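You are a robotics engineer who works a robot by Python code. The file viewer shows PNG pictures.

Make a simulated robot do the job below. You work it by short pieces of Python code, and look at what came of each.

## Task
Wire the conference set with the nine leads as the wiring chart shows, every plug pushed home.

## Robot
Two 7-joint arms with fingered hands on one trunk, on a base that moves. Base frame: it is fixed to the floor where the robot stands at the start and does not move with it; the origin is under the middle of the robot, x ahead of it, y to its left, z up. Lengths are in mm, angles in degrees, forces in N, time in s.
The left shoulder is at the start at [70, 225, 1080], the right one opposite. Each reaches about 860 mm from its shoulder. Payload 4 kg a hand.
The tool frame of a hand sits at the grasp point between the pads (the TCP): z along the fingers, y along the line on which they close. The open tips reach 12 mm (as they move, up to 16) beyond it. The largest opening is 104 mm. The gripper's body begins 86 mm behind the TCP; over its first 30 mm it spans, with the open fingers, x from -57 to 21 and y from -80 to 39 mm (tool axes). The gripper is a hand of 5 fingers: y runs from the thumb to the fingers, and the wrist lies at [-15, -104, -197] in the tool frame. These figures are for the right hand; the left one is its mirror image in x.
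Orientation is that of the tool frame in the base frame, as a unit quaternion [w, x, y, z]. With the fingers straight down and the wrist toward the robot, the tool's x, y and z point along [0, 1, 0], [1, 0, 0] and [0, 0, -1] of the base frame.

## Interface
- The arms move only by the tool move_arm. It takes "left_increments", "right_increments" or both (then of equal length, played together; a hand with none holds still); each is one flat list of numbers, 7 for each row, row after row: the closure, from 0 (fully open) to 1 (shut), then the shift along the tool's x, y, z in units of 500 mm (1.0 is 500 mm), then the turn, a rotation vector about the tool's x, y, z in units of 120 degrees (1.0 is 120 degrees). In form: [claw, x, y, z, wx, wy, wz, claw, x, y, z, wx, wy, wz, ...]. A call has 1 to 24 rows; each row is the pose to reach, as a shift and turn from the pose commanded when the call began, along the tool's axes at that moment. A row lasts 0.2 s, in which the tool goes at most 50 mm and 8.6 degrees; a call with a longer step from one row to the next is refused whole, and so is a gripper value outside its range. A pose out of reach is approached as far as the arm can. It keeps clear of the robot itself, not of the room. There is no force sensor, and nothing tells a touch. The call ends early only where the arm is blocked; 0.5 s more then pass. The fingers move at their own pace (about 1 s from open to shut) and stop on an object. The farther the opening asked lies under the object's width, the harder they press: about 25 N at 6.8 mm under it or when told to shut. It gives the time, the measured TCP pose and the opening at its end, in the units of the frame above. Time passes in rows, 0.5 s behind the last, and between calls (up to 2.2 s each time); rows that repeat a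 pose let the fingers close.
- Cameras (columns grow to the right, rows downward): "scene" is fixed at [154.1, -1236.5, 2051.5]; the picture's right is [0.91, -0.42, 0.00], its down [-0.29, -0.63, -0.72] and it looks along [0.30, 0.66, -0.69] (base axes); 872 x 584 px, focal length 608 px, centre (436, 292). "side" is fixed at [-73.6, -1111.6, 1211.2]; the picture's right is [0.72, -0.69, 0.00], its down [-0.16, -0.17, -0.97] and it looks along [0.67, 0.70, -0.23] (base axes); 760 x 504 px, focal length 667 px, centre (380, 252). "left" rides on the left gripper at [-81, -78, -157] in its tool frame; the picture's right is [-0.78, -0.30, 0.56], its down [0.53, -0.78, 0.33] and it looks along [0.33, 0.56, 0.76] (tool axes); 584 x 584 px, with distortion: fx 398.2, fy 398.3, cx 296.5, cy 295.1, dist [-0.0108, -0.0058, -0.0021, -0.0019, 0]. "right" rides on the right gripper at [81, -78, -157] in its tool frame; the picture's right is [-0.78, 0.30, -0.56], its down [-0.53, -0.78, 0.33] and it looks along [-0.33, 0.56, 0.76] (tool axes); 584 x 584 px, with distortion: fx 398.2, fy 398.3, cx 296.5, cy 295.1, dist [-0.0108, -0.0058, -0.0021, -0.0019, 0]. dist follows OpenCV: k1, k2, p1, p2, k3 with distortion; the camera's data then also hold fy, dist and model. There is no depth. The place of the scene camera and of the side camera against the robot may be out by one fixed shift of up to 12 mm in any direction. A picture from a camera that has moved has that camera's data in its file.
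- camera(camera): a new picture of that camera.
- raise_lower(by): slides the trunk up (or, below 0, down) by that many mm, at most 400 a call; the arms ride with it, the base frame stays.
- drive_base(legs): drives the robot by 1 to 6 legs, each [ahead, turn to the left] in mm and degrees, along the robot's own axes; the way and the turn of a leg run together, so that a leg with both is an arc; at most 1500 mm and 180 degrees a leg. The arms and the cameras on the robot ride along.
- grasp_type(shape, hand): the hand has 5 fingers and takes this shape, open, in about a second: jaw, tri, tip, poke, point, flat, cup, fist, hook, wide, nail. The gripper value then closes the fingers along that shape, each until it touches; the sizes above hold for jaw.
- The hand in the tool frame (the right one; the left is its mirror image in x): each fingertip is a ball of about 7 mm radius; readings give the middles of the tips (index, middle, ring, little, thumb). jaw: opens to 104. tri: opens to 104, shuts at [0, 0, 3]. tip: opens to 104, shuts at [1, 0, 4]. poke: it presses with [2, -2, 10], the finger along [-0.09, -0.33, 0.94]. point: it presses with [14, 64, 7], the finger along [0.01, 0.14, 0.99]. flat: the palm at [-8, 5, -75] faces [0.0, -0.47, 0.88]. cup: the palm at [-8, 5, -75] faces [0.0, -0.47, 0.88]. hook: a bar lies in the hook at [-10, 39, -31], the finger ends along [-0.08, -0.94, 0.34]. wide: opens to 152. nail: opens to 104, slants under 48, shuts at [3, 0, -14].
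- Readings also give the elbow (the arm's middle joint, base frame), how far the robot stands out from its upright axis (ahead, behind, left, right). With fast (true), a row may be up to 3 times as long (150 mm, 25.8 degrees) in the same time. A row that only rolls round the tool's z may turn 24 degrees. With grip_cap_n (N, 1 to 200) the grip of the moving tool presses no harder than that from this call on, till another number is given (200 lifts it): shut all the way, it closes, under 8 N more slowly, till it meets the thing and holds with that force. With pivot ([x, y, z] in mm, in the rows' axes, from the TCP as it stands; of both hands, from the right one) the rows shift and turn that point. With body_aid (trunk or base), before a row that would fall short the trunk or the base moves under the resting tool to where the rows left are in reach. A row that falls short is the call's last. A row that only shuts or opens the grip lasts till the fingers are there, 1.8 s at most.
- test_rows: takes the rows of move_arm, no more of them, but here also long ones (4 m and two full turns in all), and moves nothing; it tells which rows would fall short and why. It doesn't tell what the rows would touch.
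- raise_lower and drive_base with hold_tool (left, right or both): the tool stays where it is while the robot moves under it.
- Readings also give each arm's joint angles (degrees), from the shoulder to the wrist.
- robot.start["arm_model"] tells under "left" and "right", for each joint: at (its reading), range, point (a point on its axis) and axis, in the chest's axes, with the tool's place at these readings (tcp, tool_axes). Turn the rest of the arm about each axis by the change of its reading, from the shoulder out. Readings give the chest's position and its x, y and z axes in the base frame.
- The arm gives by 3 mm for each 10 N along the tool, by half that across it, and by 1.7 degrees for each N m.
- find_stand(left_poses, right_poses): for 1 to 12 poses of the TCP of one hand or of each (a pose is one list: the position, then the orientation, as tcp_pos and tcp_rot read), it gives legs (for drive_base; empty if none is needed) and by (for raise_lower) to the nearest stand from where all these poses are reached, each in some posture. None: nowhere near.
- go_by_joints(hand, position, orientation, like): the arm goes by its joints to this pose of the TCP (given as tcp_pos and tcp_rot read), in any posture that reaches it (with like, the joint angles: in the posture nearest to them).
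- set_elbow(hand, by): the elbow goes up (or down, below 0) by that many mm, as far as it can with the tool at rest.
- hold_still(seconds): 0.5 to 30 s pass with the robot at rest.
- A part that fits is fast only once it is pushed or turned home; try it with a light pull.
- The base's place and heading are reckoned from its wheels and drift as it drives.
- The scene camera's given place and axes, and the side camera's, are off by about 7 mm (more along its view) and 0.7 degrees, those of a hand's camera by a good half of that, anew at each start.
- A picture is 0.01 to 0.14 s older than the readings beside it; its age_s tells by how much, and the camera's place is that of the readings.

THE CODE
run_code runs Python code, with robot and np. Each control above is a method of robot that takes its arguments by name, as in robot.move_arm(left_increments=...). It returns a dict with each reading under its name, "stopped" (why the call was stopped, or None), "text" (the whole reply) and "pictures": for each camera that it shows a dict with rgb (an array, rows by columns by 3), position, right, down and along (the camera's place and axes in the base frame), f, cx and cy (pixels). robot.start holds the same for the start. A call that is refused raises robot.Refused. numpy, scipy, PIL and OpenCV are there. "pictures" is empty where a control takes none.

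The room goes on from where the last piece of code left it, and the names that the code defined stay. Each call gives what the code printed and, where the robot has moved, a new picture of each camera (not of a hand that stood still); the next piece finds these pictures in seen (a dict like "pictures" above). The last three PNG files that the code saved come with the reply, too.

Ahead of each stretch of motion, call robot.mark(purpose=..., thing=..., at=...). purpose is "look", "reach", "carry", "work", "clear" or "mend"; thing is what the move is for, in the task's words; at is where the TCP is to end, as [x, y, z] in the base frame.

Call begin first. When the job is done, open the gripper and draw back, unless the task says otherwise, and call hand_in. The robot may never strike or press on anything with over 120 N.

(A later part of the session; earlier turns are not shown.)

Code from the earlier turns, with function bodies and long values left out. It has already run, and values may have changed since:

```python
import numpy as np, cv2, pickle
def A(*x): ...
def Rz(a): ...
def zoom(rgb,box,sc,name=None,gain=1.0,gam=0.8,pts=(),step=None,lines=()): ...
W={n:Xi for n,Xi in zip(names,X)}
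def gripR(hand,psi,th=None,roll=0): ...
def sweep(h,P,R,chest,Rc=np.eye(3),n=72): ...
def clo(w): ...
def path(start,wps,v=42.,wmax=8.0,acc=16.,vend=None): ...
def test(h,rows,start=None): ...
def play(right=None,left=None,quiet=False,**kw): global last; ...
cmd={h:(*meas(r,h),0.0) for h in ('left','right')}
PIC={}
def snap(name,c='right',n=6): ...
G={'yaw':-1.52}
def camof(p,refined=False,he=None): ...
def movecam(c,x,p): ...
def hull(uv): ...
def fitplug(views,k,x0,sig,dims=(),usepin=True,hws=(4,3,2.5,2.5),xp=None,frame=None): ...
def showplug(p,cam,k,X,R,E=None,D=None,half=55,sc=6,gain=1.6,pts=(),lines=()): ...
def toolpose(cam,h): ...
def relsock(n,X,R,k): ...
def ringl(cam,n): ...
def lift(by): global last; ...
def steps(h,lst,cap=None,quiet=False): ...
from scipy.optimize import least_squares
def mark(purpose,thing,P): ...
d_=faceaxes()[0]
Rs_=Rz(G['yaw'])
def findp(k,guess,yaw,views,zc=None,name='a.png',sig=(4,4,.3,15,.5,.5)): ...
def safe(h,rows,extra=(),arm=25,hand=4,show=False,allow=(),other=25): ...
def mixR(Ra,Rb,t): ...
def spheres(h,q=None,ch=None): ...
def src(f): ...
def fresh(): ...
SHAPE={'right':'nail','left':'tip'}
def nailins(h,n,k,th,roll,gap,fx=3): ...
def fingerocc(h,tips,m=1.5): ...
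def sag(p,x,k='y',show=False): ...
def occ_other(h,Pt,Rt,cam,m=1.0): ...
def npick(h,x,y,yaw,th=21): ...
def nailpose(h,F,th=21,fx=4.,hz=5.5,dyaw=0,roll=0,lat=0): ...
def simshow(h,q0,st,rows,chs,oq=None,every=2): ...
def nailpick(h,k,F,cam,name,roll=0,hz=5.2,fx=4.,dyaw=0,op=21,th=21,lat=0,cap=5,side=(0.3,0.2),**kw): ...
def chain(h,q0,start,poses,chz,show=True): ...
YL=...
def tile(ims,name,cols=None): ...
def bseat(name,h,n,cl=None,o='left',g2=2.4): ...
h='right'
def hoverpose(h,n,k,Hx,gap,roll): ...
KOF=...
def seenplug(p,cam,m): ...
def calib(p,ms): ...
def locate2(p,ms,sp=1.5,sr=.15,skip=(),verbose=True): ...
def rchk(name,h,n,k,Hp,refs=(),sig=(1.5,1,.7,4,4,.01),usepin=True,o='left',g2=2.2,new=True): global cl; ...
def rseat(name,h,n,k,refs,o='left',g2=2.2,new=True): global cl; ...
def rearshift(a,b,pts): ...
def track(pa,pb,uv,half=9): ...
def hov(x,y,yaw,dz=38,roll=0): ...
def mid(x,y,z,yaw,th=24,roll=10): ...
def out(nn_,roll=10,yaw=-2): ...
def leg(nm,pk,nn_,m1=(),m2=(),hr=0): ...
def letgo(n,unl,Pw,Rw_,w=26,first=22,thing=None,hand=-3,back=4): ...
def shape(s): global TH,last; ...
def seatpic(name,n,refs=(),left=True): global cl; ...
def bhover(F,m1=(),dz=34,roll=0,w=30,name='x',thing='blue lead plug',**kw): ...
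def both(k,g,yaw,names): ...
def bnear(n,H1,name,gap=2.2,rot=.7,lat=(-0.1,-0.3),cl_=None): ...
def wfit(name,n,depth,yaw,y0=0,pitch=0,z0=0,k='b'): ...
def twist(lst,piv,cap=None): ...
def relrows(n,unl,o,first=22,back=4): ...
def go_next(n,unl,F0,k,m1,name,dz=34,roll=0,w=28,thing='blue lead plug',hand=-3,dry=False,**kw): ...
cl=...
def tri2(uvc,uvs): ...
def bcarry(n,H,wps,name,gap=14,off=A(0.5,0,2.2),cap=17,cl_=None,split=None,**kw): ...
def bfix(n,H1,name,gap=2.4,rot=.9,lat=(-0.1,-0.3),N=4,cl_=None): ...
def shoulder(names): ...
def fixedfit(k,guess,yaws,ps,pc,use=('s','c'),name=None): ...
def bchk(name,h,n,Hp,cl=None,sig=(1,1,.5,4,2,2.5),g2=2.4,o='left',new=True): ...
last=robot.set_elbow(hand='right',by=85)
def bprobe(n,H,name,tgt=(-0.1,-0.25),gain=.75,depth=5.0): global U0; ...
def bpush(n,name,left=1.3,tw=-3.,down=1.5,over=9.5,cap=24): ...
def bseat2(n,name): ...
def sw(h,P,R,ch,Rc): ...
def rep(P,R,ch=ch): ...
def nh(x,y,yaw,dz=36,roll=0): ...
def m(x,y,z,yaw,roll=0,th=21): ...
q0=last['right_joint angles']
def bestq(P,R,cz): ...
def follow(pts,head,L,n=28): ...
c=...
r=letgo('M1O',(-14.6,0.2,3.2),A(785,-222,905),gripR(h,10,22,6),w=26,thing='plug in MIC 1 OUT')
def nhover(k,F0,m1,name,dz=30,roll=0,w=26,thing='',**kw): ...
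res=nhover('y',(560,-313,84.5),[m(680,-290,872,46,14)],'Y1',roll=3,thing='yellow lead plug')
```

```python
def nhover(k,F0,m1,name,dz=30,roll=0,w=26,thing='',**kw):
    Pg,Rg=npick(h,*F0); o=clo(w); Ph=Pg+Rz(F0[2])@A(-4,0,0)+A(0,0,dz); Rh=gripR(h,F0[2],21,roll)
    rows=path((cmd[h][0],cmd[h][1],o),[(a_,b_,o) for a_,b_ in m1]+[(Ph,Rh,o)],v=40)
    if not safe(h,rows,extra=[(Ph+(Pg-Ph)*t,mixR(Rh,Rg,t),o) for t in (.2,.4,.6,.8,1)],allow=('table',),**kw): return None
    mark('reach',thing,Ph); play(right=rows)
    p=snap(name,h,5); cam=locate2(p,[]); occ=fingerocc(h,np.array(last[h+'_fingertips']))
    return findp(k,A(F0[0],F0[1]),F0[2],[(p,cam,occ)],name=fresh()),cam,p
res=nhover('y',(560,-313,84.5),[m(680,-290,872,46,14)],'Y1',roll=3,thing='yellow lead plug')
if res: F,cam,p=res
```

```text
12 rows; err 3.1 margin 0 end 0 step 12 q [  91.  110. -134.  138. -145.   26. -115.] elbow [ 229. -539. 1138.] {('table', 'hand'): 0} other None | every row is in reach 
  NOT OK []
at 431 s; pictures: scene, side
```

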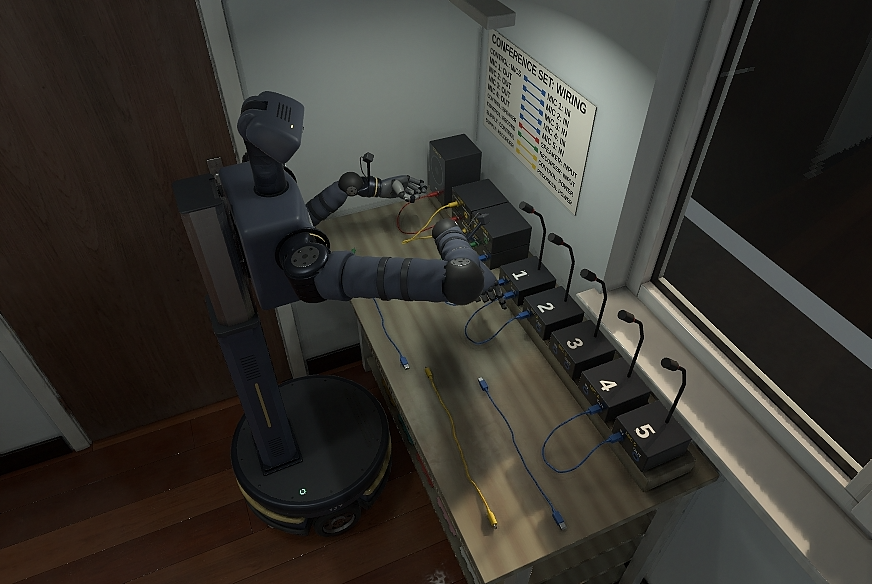

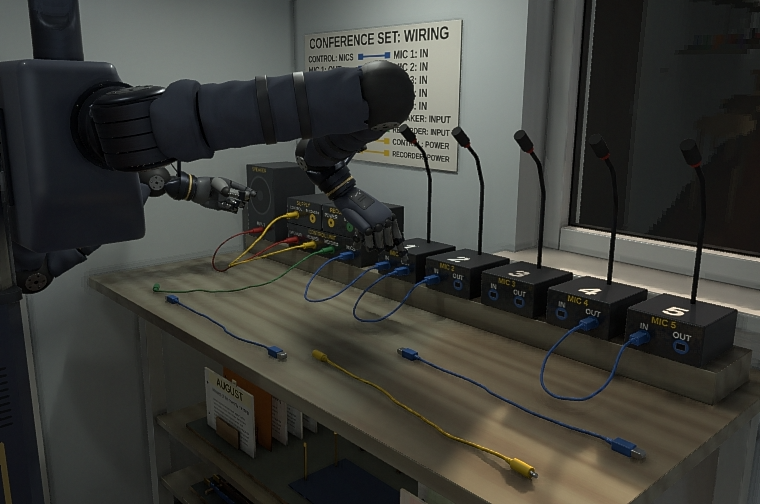

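```python
def bestq2(P,R,cz):
    S=sweep(h,P,R,A(258.6,1,cz),np.eye(3),n=120); l=[s for s in S if s[1][5]>0 and s[1][0]>40 and s[1][2]<-60 and s[1][4]<0]
    if not l: return None
    b=max(l,key=lambda s:s[3]); return round(b[3],1),np.round(b[1]).astype(int).tolist()
for cz in (1110,1130,1153):
    for ro,dy,th in ((0,0,21),(3,0,21),(0,5,21),(0,0,27),(0,0,15),(3,4,24)):
        print(cz,ro,dy,th,bestq2(*nailpose(h,dict(X=A(560,-313,0),x=A(0,0,0,84.5)),th,4,5.,dy,ro),cz))
```

```text
1110 0 0 21 (np.float64(4.2), [106, 120, -142, 140, -136, 32, -132])
1110 3 0 21 (np.float64(4.5), [109, 120, -142, 139, -131, 37, -135])
1110 0 5 21 (np.float64(6.0), [106, 119, -141, 138, -127, 31, -143])
1110 0 0 27 (np.float64(7.4), [100, 118, -139, 137, -128, 23, -135])
1110 0 0 15 (np.float64(1.3), [110, 120, -145, 143, -145, 40, -127])
1110 3 4 24 (np.float64(7.5), [102, 116, -137, 136, -121, 30, -142])
1130 0 0 21 (np.float64(6.3), [96, 112, -141, 137, -154, 25, -111])
1130 3 0 21 (np.float64(7.0), [94, 110, -138, 137, -148, 27, -113])
1130 0 5 21 (np.float64(8.5), [90, 109, -135, 136, -148, 20, -118])
1130 0 0 27 (np.float64(9.3), [88, 110, -135, 134, -155, 15, -106])
1130 0 0 15 (np.float64(3.1), [100, 111, -144, 140, -159, 33, -109])
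1130 3 4 24 (np.float64(9.9), [94, 110, -137, 134, -132, 22, -130])
1153 0 0 21 None
1153 3 0 21 (np.float64(1.9), [92, 105, -141, 134, -162, 23, -99])
1153 0 5 21 (np.float64(4.1), [94, 106, -143, 132, -159, 18, -108])
1153 0 0 27 (np.float64(0.2), [97, 109, -147, 131, -161, 14, -102])
1153 0 0 15 None
1153 3 4 24 (np.float64(9.7), [85, 104, -135, 131, -154, 16, -106])
at 431 s; pictures: none, as the robot has not moved
```

```python
mark('reach','yellow lead plug',cmd[h][0]-A(0,0,23)); lift(-23)
res=nhover('y',(560,-313,84.5),[m(680,-290,868,46,16)],'Y1',roll=4,thing='yellow lead plug')
if res: F,cam,p=res
```

```text
trunk None [258.0, 0.5, 1128.2] {'left': array([0.51, 2.06, 1.11]), 'right': array([ 1.8, -0.4,  3.5])}
12 rows; err 0.0 margin 3 end 3 step 14 q [  95.  114. -130.  140. -131.   32. -127.] elbow [ 208. -532. 1106.] {('table', 'hand'): -2} other None | every row is in reach 
r t435.1 [ 562.  -319.3  805.8] err [ 1.52 -0.83  2.32] [-0.38  0.05  0.24] w 26.5 q [  90.  112. -125.  140. -132.   31. -125.] el [ 216. -537. 1117.] cz 1128.1
  fix [-0.14 -0.36 -0.01  0.   -0.   -0.02] {'M3I': [-0.0, -0.0]}
plug [ 559.86 -311.27  788.34   84.12    0.01    0.  ] sd [0.1  0.1  0.29 0.4  0.49 0.5 ] mad 0.06
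  along -0.25 -> [ 559.83 -311.3   788.38   84.21    0.03    0.01] mad 0.05
at 435 s; pictures: scene, right, left, side, v1122.png
```

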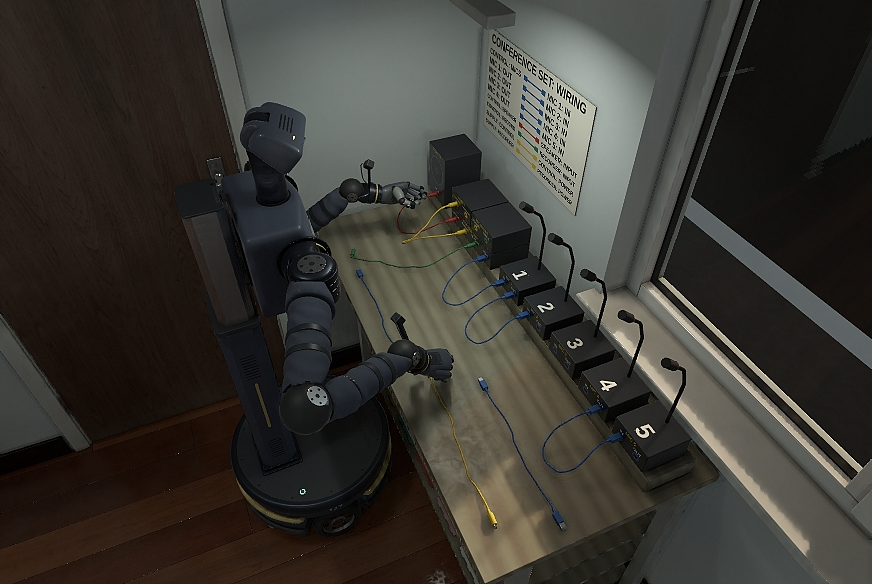

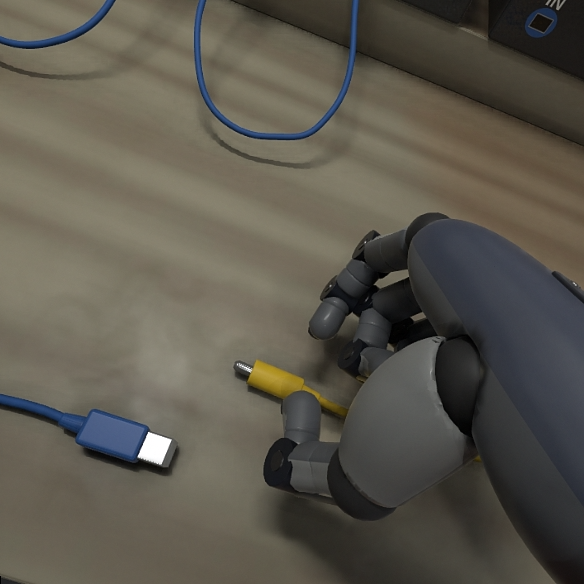

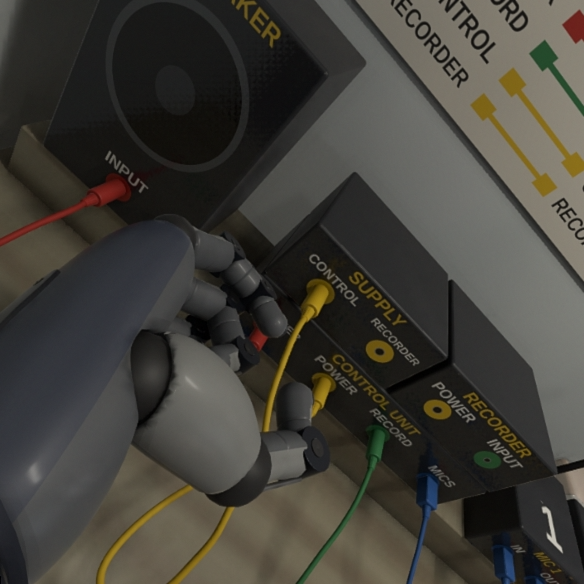

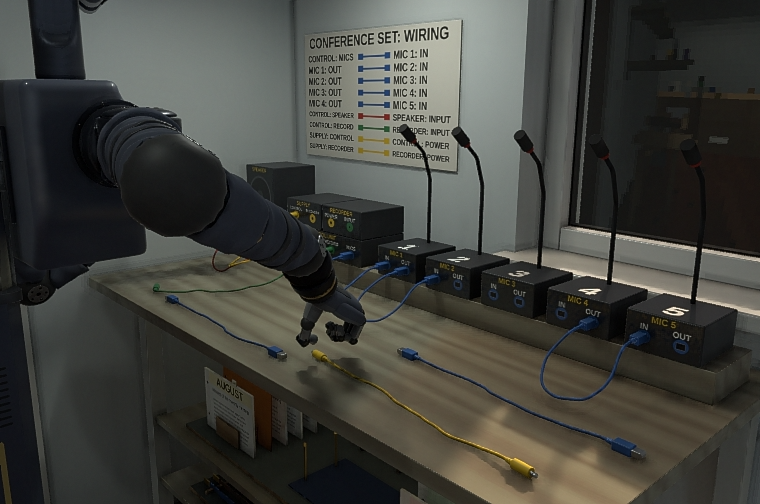

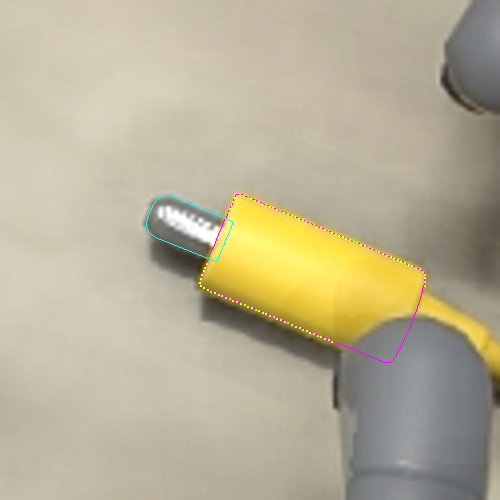

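```python
mark('reach','yellow lead plug',nailpose(h,F)[0])
HY=nailpick(h,'y',F,cam,'Y2',hz=4.7,fx=3.8,op=21,cap=5,dyaw=1)
```

```text
6 rows; err 0.0 margin 4 end 4 step 7 q [  99.  113. -143.  137. -150.   25. -116.] elbow [ 214. -533. 1093.] {('table', 'hand'): -5} other None | every row is in reach 
r t437.2 [ 561.4 -314.2  774.3] err [ 1.58 -1.17  4.02] [-0.4   0.12  0.29] w 11.3 q [ 100.  113. -143.  137. -148.   26. -119.] el [ 213. -533. 1094.] cz 1129.9
true-target [ 0.83 -1.82  0.71] balls 5.4 6.0 sep 25.1 [  3.7  11.1 -13.9] [  3.3 -14.  -14.7] load [-2.3  -1.1   0.54] ['M3I']
on the table [ 2.94  1.94 15.01 -1.    0.    0.  ]
in hand [ 1.97  2.09 15.14  0.38  0.11  0.  ] sd [0.09 0.18 0.35 0.68 1.24 0.01] mad 0.14 124 tip [23.67  2.24 15.19]
plug-pinch [3.83 0.64 0.54] sag (2.0, 2.3)
at 437 s; pictures: scene, right, side, v1123.png
```

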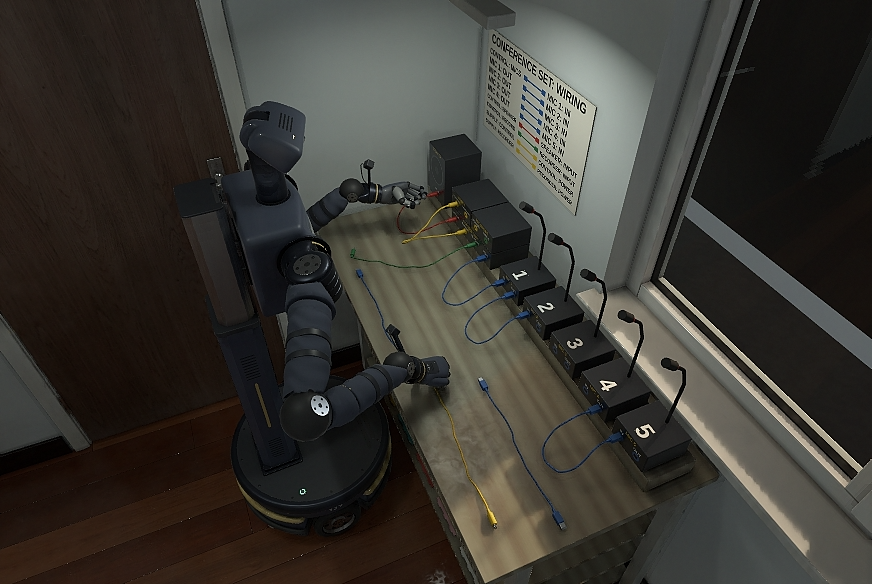

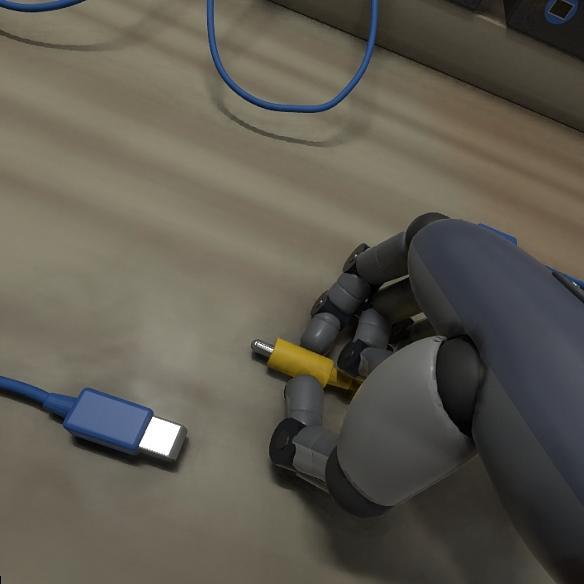

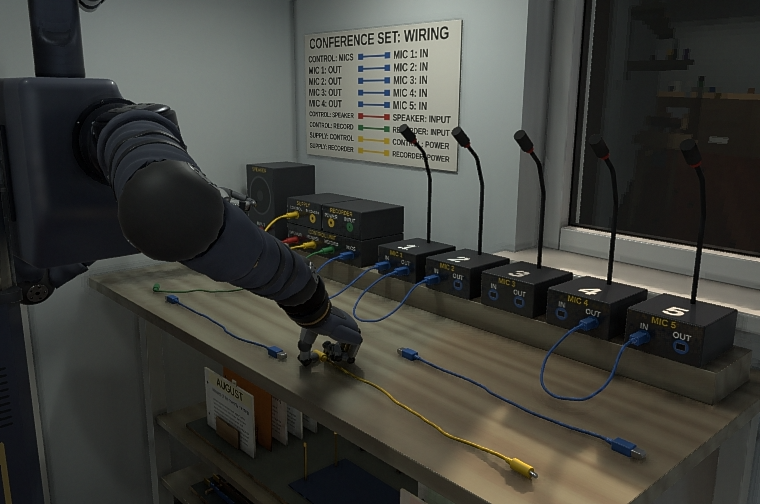

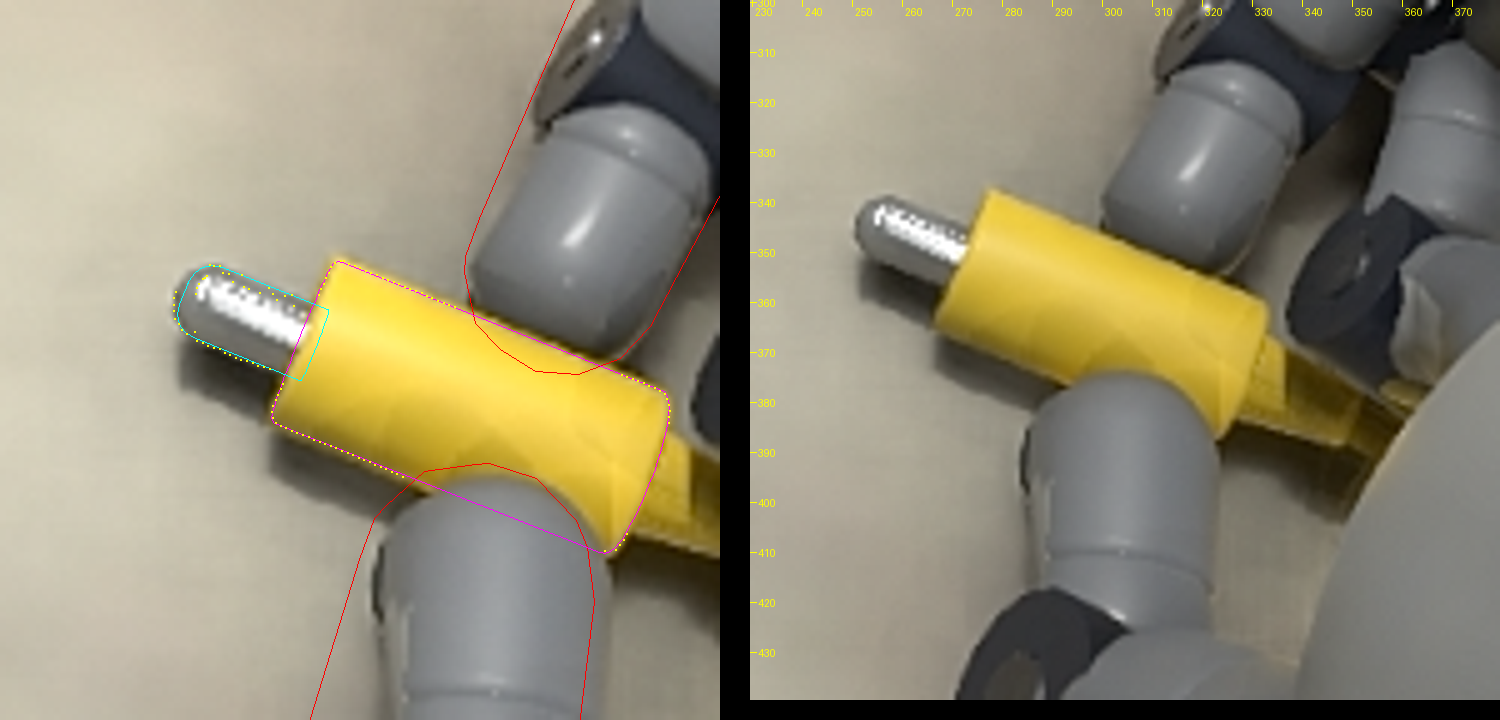

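```python
n='SUPR'
def ycarry(roll,gap=28):
    Pi,Ri=hoverpose(h,n,'y',HY['x'],gap,roll); Pi=Pi-A(0.5,0,2); P0,R0,_=cmd[h]
    rows=[(P0+A(0,0,5),R0,1.),(P0+A(1,0,13),gripR(h,84,21,3),1.)]
    rows+=path(rows[-1],[(*w,1.) for w in (m(595,-310,815,66,22,18),m(640,-285,830,36,20,10),m(640,-190,845,5,10,7),m(622,-80,862,0,14,10),m(655,60,892,10,26,15))]+[(Pi,Ri,1.)],v=42,acc=12,vend=4)
    return rows,[(Pi+d_*t,Ri,1.) for t in (12,25,gap+9)]
chs=np.array(last['chest position'])
for roll in (25,33):
    rows,ex=ycarry(roll); out_=simshow(h,last['right_joint angles'],cmd[h],rows+ex,chs,every=0)
    So,ro=spheres('left')
    for i in (len(rows)-4,len(rows)-1,len(out_)-1):
        S,r_=spheres(h,out_[i][0],chs); D=np.linalg.norm(S[:,None]-So[None],axis=2)-r_[:,None]-ro[None]; a_,b_=np.unravel_index(D.argmin(),D.shape); print(roll,i,np.round(out_[i][0]),'gap %.0f'%D.min(),'right',np.round(S[a_]),r_[a_],'left',np.round(So[b_]),ro[b_], 'Y1 cord %.0f'%(np.linalg.norm(S[:,None]-np.array(YL)[None],axis=2)-r_[:,None]-2).min())
print(np.round(np.c_[So,ro])); print(cmd['left'][0],last['left_joint angles'],last['left_elbow']); print(np.round(YL[::3]))
```

```text
33 rows err 0.0 margin 4 end 12 step 14 {'table': 0, 'plinth': 65, 'stack': 10, 'other': 28}
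25 26 [  94.   -6.  -99.   75. -102.   92.    2.] gap 45 right [788. 130. 967.] 14.0 left [747. 181. 955.] 7.5 Y1 cord 37
25 29 [  94.   -8.  -99.   69. -102.   92.    0.] gap 51 right [ 767.  104. 1019.] 38.0 left [729. 170. 958.] 9.0 Y1 cord 28
25 32 [  93.  -11. -100.   59. -102.   90.   -8.] gap 70 right [ 804.  103. 1019.] 38.0 left [747. 181. 955.] 7.5 Y1 cord 26
33 rows err 0.0 margin 4 end 18 step 14 {'table': 0, 'plinth': 61, 'stack': 10, 'other': 28}
33 26 [  93.   -2.  -97.   80. -103.   87.    4.] gap 50 right [788. 123. 969.] 14.0 left [747. 181. 955.] 7.5 Y1 cord 41
33 29 [  92.   -3.  -97.   75. -103.   87.    3.] gap 60 right [ 767.   90. 1017.] 38.0 left [729. 170. 958.] 9.0 Y1 cord 33
33 32 [  92.   -5.  -97.   65. -103.   85.   -5.] gap 79 right [ 804.   89. 1017.] 38.0 left [729. 170. 958.] 9.0 Y1 cord 31
[[ 777.  203.  951.    7.]
 [ 747.  181.  955.    8.]
 [ 787.  217.  951.    8.]
 [ 782.  239.  957.    9.]
 [ 756.  252.  968.   11.]
 [ 773.  225.  939.    9.]
 [ 758.  210.  943.    8.]
 [ 765.  230.  923.    9.]
 [ 746.  212.  928.    8.]
 [ 750.  236.  911.    8.]
 [ 738.  220.  916.    8.]
 [ 736.  259.  915.   11.]
 [ 729.  170.  958.    9.]
 [ 705.  196.  967.   14.]
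 [ 691.  222.  975.   20.]
 [ 711.  257.  956.   28.]
 [ 701.  257.  932.   20.]
 [ 663.  255.  968.   38.]
 [ 621.  258.  979.   44.]
 [ 571.  270.  993.   50.]
 [ 638.  244. 1072.   24.]
 [ 625.  254. 1040.   14.]
 [ 326.  259. 1037.   55.]
 [ 324.  287.  959.   55.]
 [ 323.  316.  882.   55.]
 [ 322.  338.  820.   58.]
 [ 372.  325.  854.   50.]
 [ 421.  311.  889.   48.]
 [ 471.  297.  923.   45.]
 [ 521.  284.  958.   42.]]
[772.09 178.94 946.09] [-4.7, 20.1, 0.5, 134.9, 21.9, -52.7, 89.6] [324.7, 340.1, 821.6]
[[878. 173. 917.]
 [860. 173. 916.]
 [841. 174. 915.]
 [829. 174. 911.]
 [809. 173. 898.]
 [790. 172. 885.]
 [776. 170. 874.]
 [754. 167. 856.]
 [740. 165. 845.]
 [719. 159. 834.]
 [697. 152. 824.]
 [690. 147. 819.]
 [690. 139. 817.]
 [690. 130. 815.]
 [704. 131. 818.]
 [726. 134. 822.]
 [740. 135. 825.]
 [761. 125. 834.]
 [783. 115. 842.]
 [803. 111. 846.]
 [840. 109. 851.]
 [878. 107. 855.]]
at 437 s; pictures: none, as the robot has not moved
```

```python
Pi,Ri=hoverpose(h,n,'y',HY['x'],28,29); Pi=Pi-A(0.5,0,2); P0,R0,_=cmd[h]
rows=[(P0+A(0,0,5),R0,1.),(P0+A(1,0,13),gripR(h,84,21,3),1.)]
rows+=path(rows[-1],[(*w,1.) for w in (m(595,-310,815,66,22,18),m(638,-285,830,36,20,10),m(636,-190,845,5,10,7),m(620,-80,862,0,15,10),m(662,45,890,10,28,15))]+[(Pi,Ri,1.)],v=44,acc=12,vend=4)
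ex=[(Pi+d_*t,Ri,1.) for t in (12,25,37)]
out_=simshow(h,last['right_joint angles'],cmd[h],rows+ex,chs,every=0); print(test(h,(rows+ex)[1::2]+[ex[-1]]))
k0=15
if 'every' in test(h,(rows+ex)[1::2]):
    mark('carry','yellow lead plug to SUPPLY RECORDER',Pi)
    r=play(right=rows,grip_cap_n=10)
    H1=rchk('Y3',h,n,'y',HY['x'],refs=['CP','SUPC','CREC']); print('sag',sag(PIC['Y3'],H1['x'],'y')[:2])
```

```text
33 rows err 0.0 margin 4 end 15 step 14 {'table': 0, 'plinth': 63, 'stack': 10, 'other': 34}
every row is in reach
r t441.4 [ 636.4 -180.4  849.2] err [ 1.23 -1.46  2.51] [-0.4  -0.02  0.28] w 7.5 q [  96.   37. -111.  133. -104.  101.    4.] el [ 601. -412. 1145.] cz 1126.0
r t445.2 [826.3 114.5 902.2] err [0.24 0.44 0.88] [-0.31 -0.04  0.29] w 7.4 q [  90.   -5.  -93.   72. -107.   93.    0.] el [ 655. -174. 1124.] cz 1127.4
  fix [ 0.84  0.84 -1.23 -0.   -0.03 -0.  ] {'SUPR': [-0.1, -0.1], '*CP': [-0.0, -0.2], '*SUPC': [0.4, 0.4], '*CREC': [0.1, 0.1]}
in hand [ 2.45  2.47 15.09  0.31 -0.94  0.  ] sd [0.14 0.27 0.54 1.41 2.79 0.01] mad 0.09 114 tip [24.15  2.59 14.73]
  true-cmd [-0.17  1.4   0.38] load [-3.45 -0.53 -0.03] sep 23.7 plug-pinch [4.6  1.02 0.43] 
  TIP SUPR [-28.16   2.12  -1.84] ang [ 0.71 -1.   28.66]
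sag (2.1, 1.1)
at 445 s; pictures: scene, right, side, v1124.png
```

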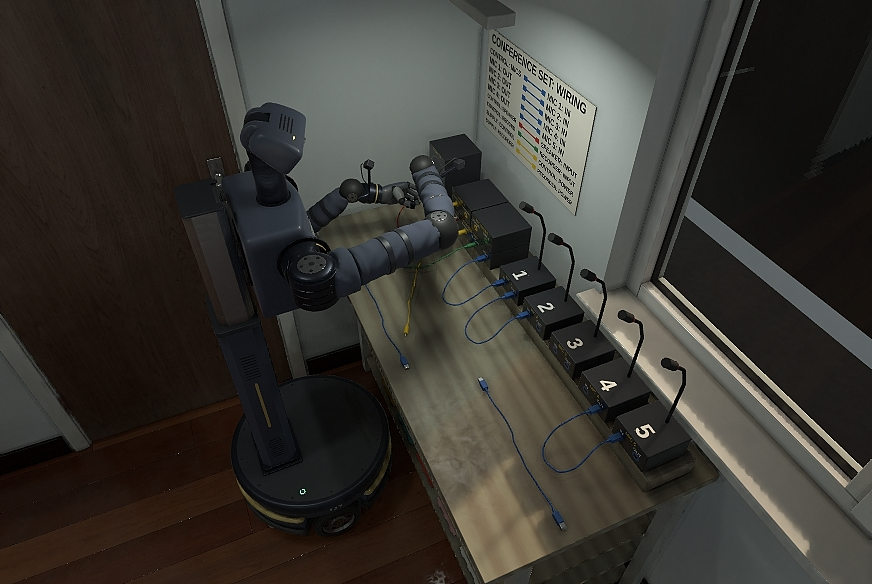

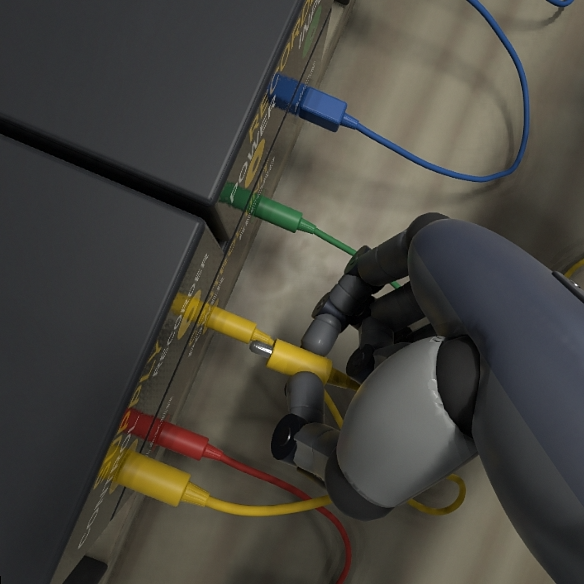

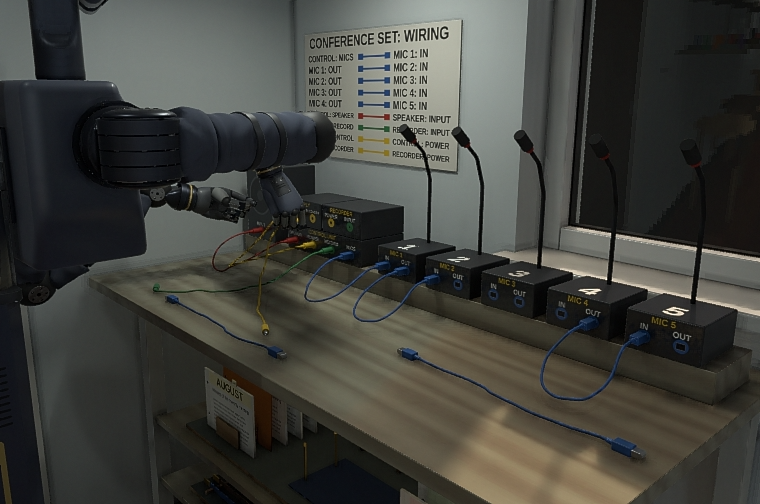

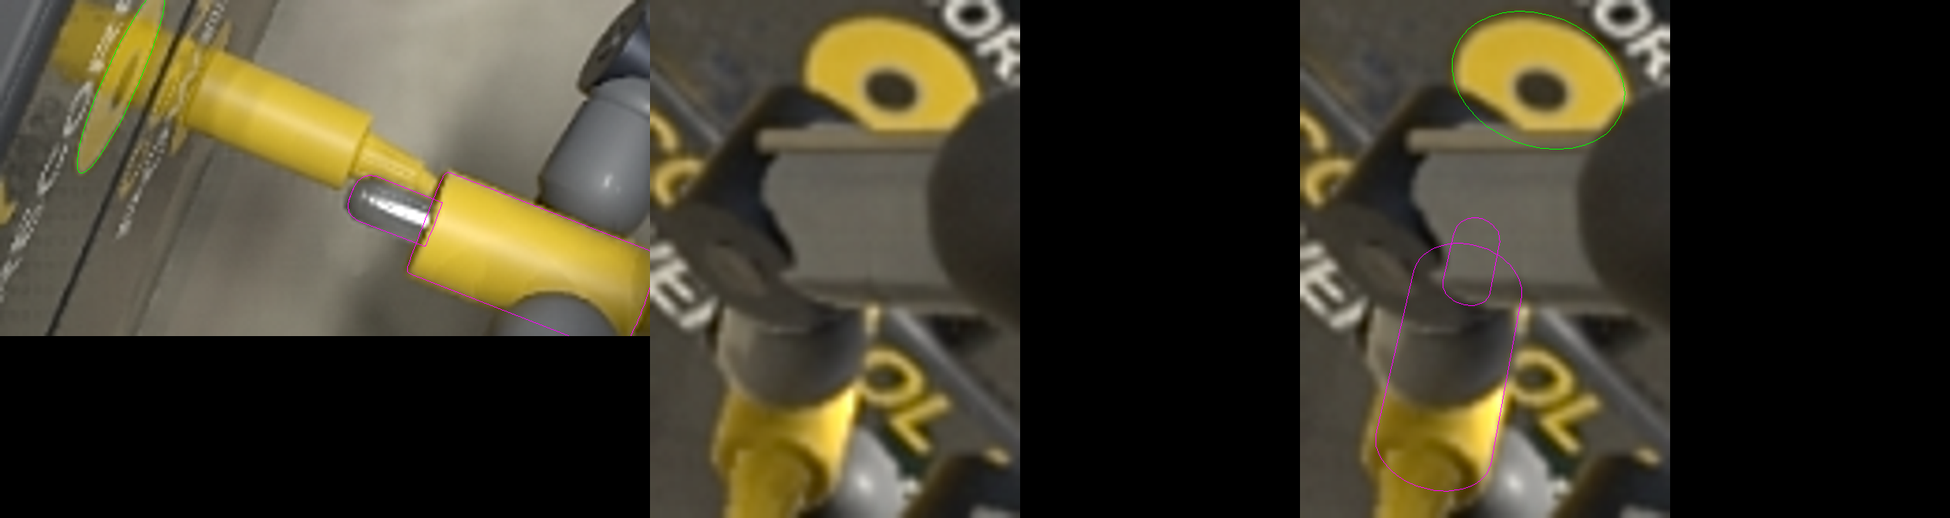

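```python
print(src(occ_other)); 
def both2(name,n,k,H,refsL=('SUPC','CP','CREC','CMIC','SPK'),dzs=((0,0),(-1,2),(-2,4))):
    global cl
    p=PIC[name]; pL=PIC[name+'L']; cl=locate2(pL,[m_ for m_ in refsL if m_!=n],skip=[n]); cam=H['cam']; oc=occ_other(h,H['Pt'],H['Rt'],cl); best=None
    x0=np.r_[H['Xw'],H['rel'][1][0]+G['yaw'],H['rel'][1][1],0]
    for dz,dp in dzs:
        Fx=fitplug([(p,cam,fingerocc(h,p['r'][h+'_fingertips'])),(pL,cl,oc)],k,x0+A(0,0,dz,0,dp,0),(2,2,3,4,3,.01),usepin=False,hws=(2.5,2,1.6)); print('  ',relsock(n,Fx['X'],Fx['R'],k),'centre',Rs_.T@(Fx['X']-W[n]),'sd',Fx['sd'][:5],'mad %.2f'%Fx['mad'])
        if best is None or Fx['mad']<best['mad']: best=Fx
    c2=cl.proj(best['X']-best['R'][:,0]*10); u=cl.proj(W[n])
    tile([showplug(p,cam,k,best['X'],best['R'],best['Es'][0],half=45,sc=6),showplug(pL,cl,k,best['X'],best['R'],best['Es'][1],half=34,sc=9),zoom(pL['rgb'],(*(u-A(20,20)),*(u+A(20,20))),12,None,2.,lines=[(ringl(cl,n),(0,255,0))])],fresh()); return best
Fx=both2('Y3',n,'y',H1)
```

```text
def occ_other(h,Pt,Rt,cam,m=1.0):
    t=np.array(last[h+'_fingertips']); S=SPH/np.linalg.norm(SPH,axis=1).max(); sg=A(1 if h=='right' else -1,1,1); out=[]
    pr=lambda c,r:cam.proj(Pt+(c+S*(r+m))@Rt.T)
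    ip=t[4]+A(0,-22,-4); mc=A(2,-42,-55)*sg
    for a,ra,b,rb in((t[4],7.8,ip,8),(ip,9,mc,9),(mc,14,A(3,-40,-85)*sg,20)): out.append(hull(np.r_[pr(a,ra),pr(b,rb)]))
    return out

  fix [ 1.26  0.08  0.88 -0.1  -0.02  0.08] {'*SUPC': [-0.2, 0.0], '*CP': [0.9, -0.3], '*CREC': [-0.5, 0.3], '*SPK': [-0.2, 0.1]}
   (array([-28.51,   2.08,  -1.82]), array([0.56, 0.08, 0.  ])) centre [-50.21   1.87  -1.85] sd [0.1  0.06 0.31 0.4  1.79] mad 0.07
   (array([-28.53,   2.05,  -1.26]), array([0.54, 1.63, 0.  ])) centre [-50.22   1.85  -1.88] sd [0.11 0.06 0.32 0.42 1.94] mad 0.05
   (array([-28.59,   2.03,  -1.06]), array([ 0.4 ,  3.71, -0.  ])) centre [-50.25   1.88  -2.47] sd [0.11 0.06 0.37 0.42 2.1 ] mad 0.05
at 445 s; pictures: v1125.png
```

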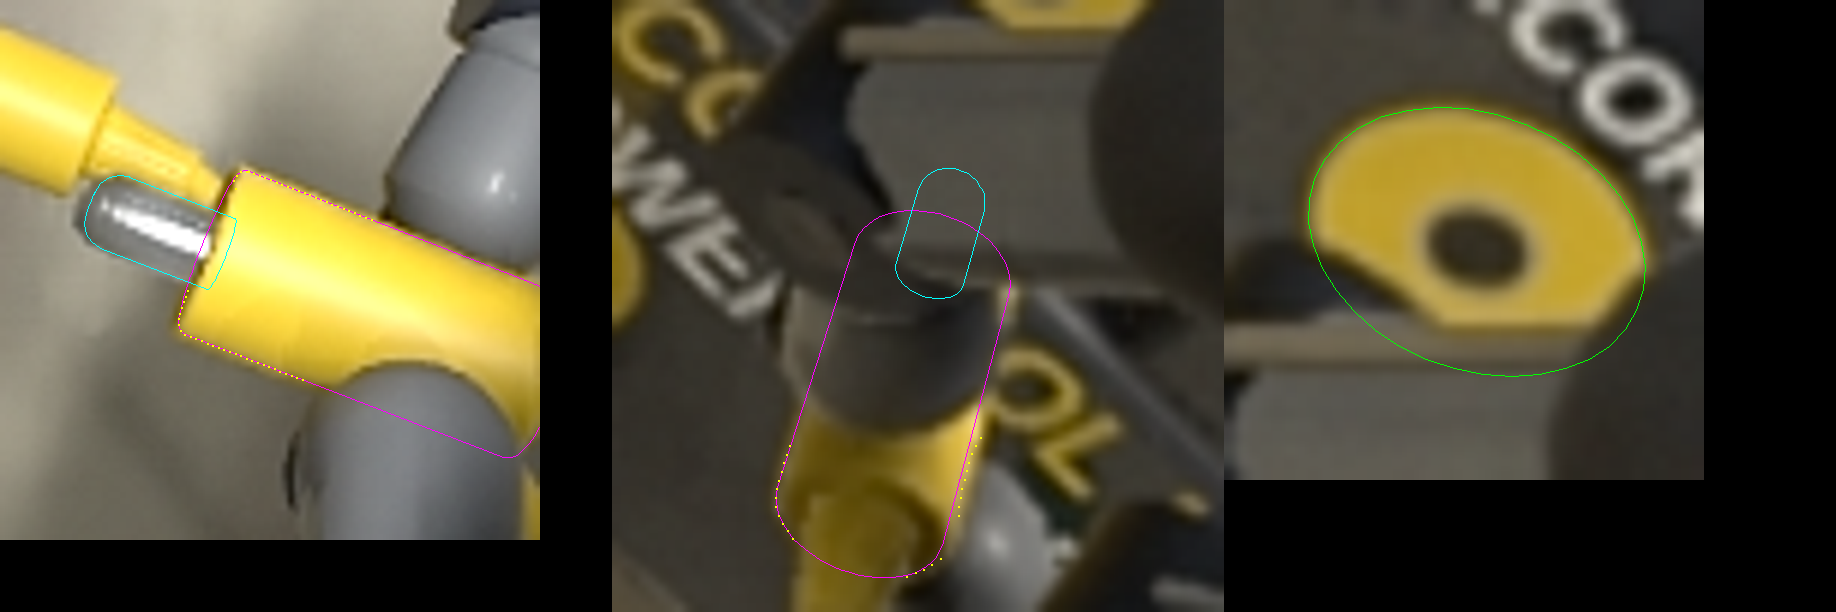

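```python
mark('carry','yellow lead plug to SUPPLY RECORDER',cmd[h][0]+d_*20)
r=steps(h,[(4,-0.8,0.6),(11,-1.6,1.2),(17,-1.8,1.3),(20.3,-1.8,1.3)],cap=19)
Hp=H1['x'].copy(); Hp[4]=0.5
H2=rchk('Y4',h,n,'y',Hp,refs=['CP','SUPC','CREC','CMIC'],sig=(1.5,1,.5,4,1.5,.01))
Fx=both2('Y4',n,'y',H2,dzs=((0,0),(-1,2)))
```

```text
r t446.3 [847.4 112.3 904.6] err [1.1  0.61 1.98] [-0.3   0.07  0.32] w 6.3 q [  90.   -6.  -93.   67. -107.   92.   -4.] el [ 653. -169. 1127.] cz 1127.4
  fix [ 0.12  0.46  0.78 -0.09  0.12 -0.07] {'*CP': [-0.2, -0.4], '*SUPC': [0.3, 0.7], '*CREC': [0.3, -0.1], '*CMIC': [-0.2, 0.2]}
in hand [ 1.58  3.64 14.9  -7.18  1.09  0.  ] sd [0.13 0.25 0.46 0.93 1.37 0.01] mad 0.35 104 tip [23.1   0.93 15.31]
  true-cmd [0.07 0.81 0.45] load [-3.45  0.05 -0.03] sep 22.0 plug-pinch [4.59 1.64 1.06] 
  TIP SUPR [-8.6  -1.97 -0.85] ang [-6.71 -3.05 28.38]
  fix [-0.97 -0.1   0.31 -0.03  0.1   0.19] {'*SUPC': [-1.4, 1.2], '*CP': [0.2, -0.3], '*CREC': [0.5, -0.9], '*CMIC': [-0.4, 2.5], '*SPK': [0.0, -0.0]}
   (array([-8.65, -0.84, -0.64]), array([-3.1 , -0.04,  0.  ])) centre [-30.32   0.34  -0.63] sd [0.13 0.1  0.25 0.66 1.35] mad 0.08
   (array([-8.67, -0.69, -0.39]), array([-2.44,  1.26,  0.  ])) centre [-30.34   0.23  -0.87] sd [0.13 0.1  0.25 0.66 1.33] mad 0.06
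at 446 s; pictures: scene, right, side, v1126.png, v1127.png
```

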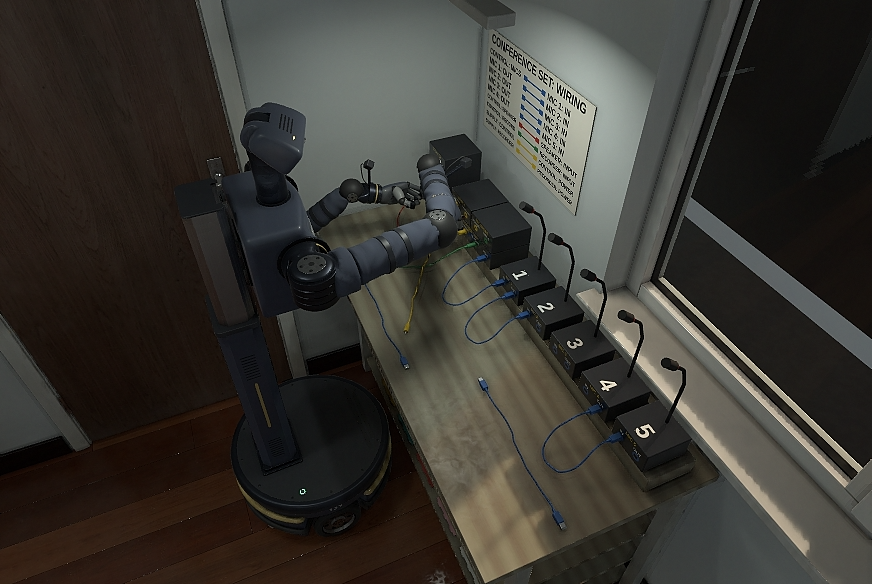

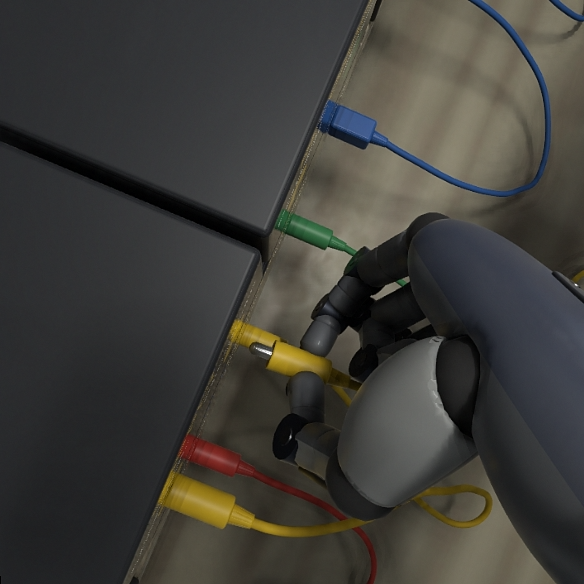

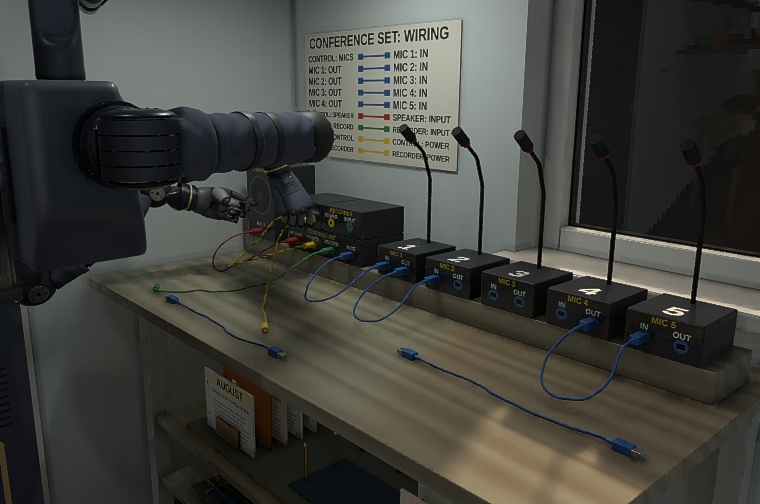

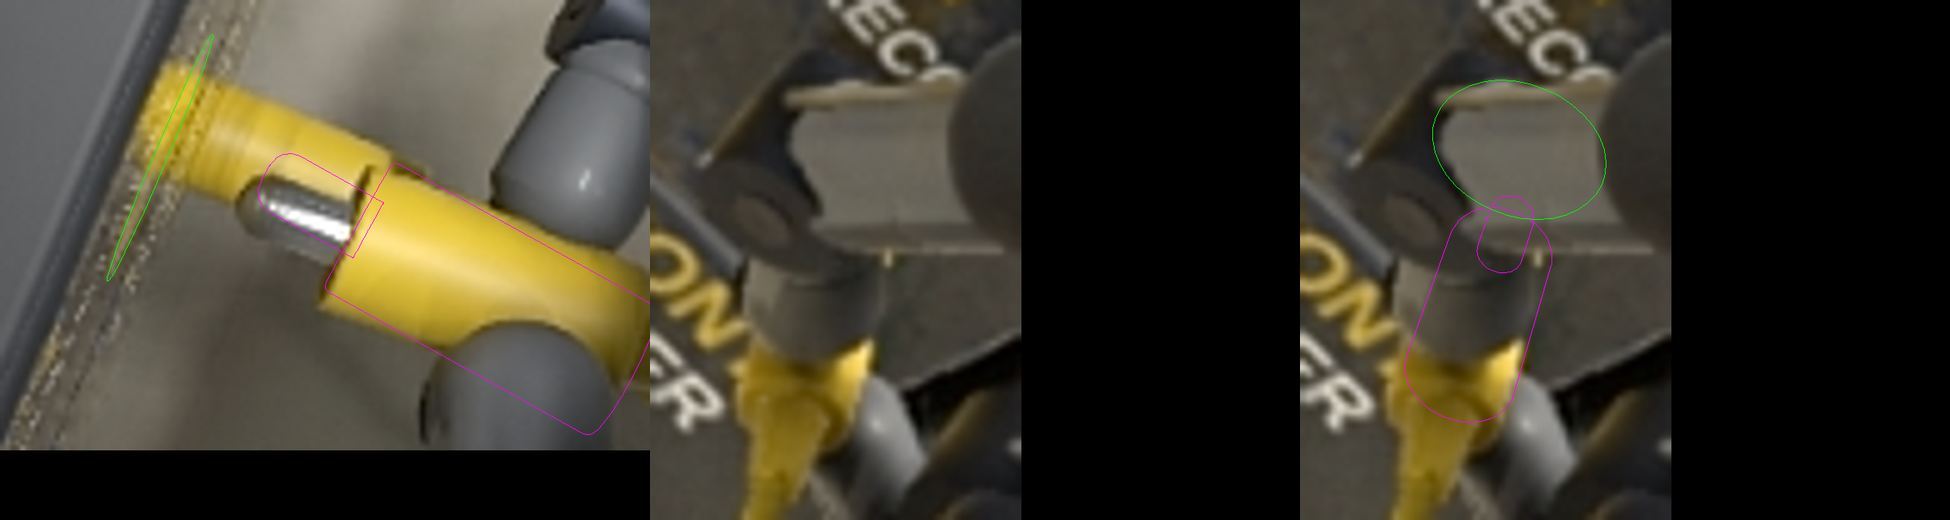

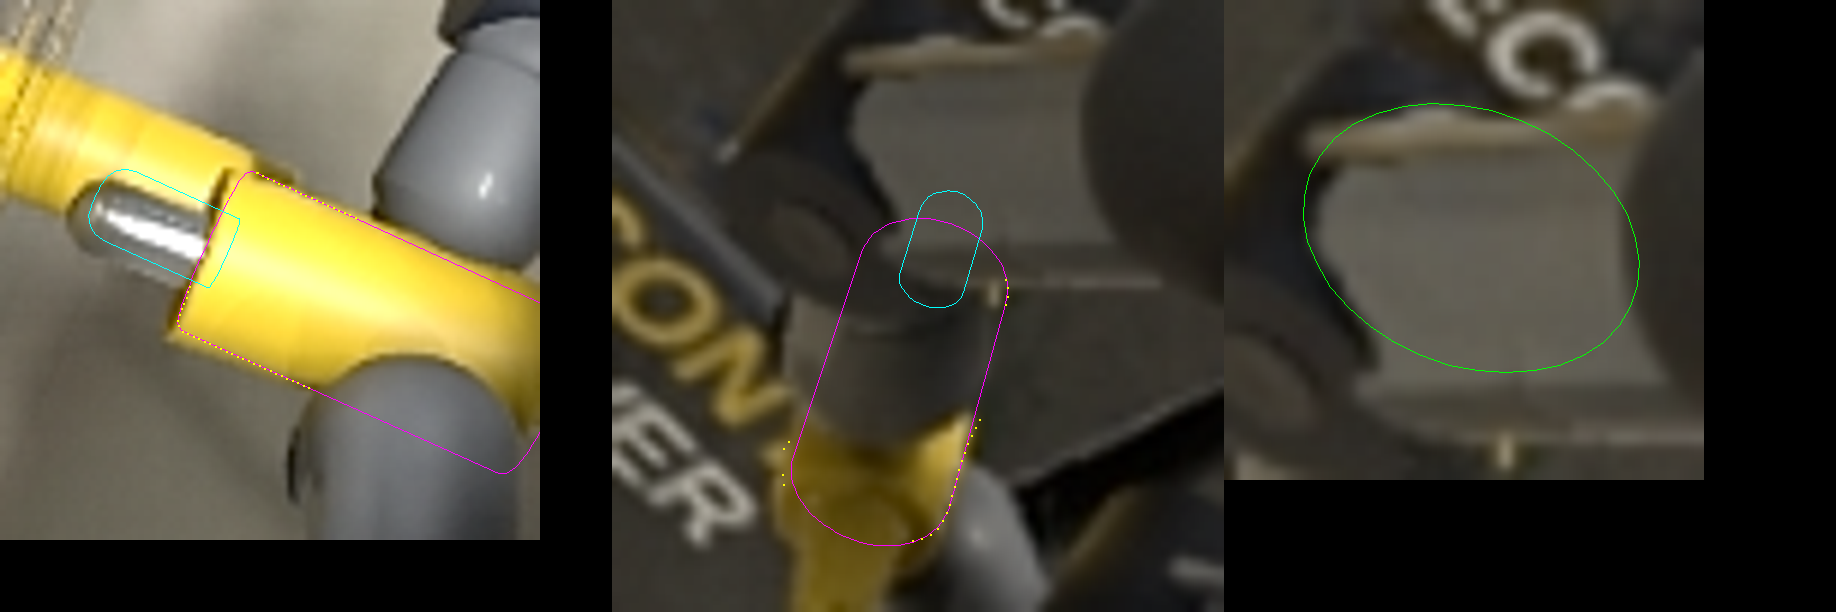

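```python
def plughull(cam,m_,ext=22,mg=1.5):
    k=KOF[m_]; t=np.linspace(0,2*np.pi,16,endpoint=False); r_=8.5 if k=='b' else 6.1
    P=np.concatenate([W[m_]+(Rs_@np.c_[np.full(16,-x),(rr+mg)*np.cos(t),(rr+mg)*np.sin(t)].T).T for x,rr in ((-1,r_),(26,r_),(26+ext,3))])
    return hull(cam.proj(P))
def leftfix(name,ref,pts):
    """left camera of picture `name` from that of `ref`, by tracking fixed things"""
    pa,pb=PIC[ref],PIC[name]; ca=camof(pa,True); X=[];uv=[]
    for P,half in pts:
        u=ca.proj(P); s=track(pa,pb,u,half); X.append(P); uv.append(u+s)
    X=np.array(X); uv=np.array(uv); pb['dpose']=np.zeros(6)
    so=least_squares(lambda x:np.r_[((movecam(camof(pb),x,pb).proj(X)-uv)/.1).ravel(),x/np.r_[[1.5]*3,[.15]*3]],np.zeros(6),loss='soft_l1'); pb['dpose']=so.x; c=camof(pb,True)
    print('  left: shifts',np.round(uv-ca.proj(X),2).tolist(),'res',np.round(uv-c.proj(X),2).tolist()); return c
LP=[(W['SPK']-d_*12,14),(W['SUPC']+A(0,0,20),10),(W['SUPC']+A(0,-40,24),10),(W['SPK']+A(0,0,90),16)]
def yfit(name,n,k,x0,masks=('CP',),useL=True,sig=(2,2,2,4,2,.01),pin=True):
    global cl
    p=PIC[name]; cam=camof(p,True); Pt,Rt=toolpose(cam,h); occ=fingerocc(h,p['r'][h+'_fingertips'])+[plughull(cam,m_) for m_ in masks]; views=[(p,cam,occ)]
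    if useL: pL=PIC[name+'L']; cl=camof(pL,True); views.append((pL,cl,occ_other(h,Pt,Rt,cl,2.)))
    Fx=fitplug(views,k,x0,sig,usepin=pin,hws=(3,2.2,1.6)); print('  TIP',relsock(n,Fx['X'],Fx['R'],k),'centre',Rs_.T@(Fx['X']-W[n]),'sd',Fx['sd'][:5],'mad %.2f'%Fx['mad'],'true-cmd',Rs_.T@(Pt-cmd[h][0]))
    ims=[showplug(p,cam,k,Fx['X'],Fx['R'],Fx['Es'][0],half=50,sc=6)]
    if useL: ims.append(showplug(pL,cl,k,Fx['X'],Fx['R'],Fx['Es'][1],half=34,sc=9))
    tile(ims,fresh()); Fx.update(Pt=Pt,Rt=Rt,cam=cam,Xw=Fx['X'],Rw=Fx['R']); return Fx
cl=leftfix('Y4L','Y3L',LP)
calib(PIC['Y3'],['SUPC','CREC','CMIC','CSPK']); cam=locate2(PIC['Y4'],['SUPC','CREC','CMIC','CSPK'])
Fy=yfit('Y4',n,'y',np.r_[W[n]+Rs_@A(-30,0.3,-0.6),G['yaw']+1,1,0])
tile([zoom(PIC[k_]['rgb'],(240,325,345,400),8,None,1.6,step=10) for k_ in ('Y3','Y4')],fresh())
```

```text
left: shifts [[0.02, -0.02], [0.04, -0.04], [0.06, -0.06], [0.08, -0.01]] res [[-0.01, -0.01], [-0.02, 0.01], [0.01, 0.0], [0.01, 0.0]]
  seat SUPC [-0.12  0.15  0.  ] mad 0.16
  seat CREC [-0.16 -0.05 -0.  ] mad 0.10
  seat CMIC [-0.41  0.17  0.  ] mad 0.04
  seat CSPK [ 0.03 -0.13  0.  ] mad 0.08
  fix [ 0.17  0.48  0.52 -0.03  0.   -0.16] {'*SUPC': [0.0, -0.0], '*CREC': [0.0, -0.1], '*CMIC': [-0.1, 0.0], '*CSPK': [0.0, 0.0]}
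  TIP (array([-8.43,  0.55, -0.65]), array([1.6, 1.6, 0. ])) centre [-30.12  -0.05  -1.26] sd [0.16 0.09 0.36 0.73 1.75] mad 0.07 true-cmd [0.11 0.83 0.19]
at 446 s; pictures: v1128.png, v1129.png
```

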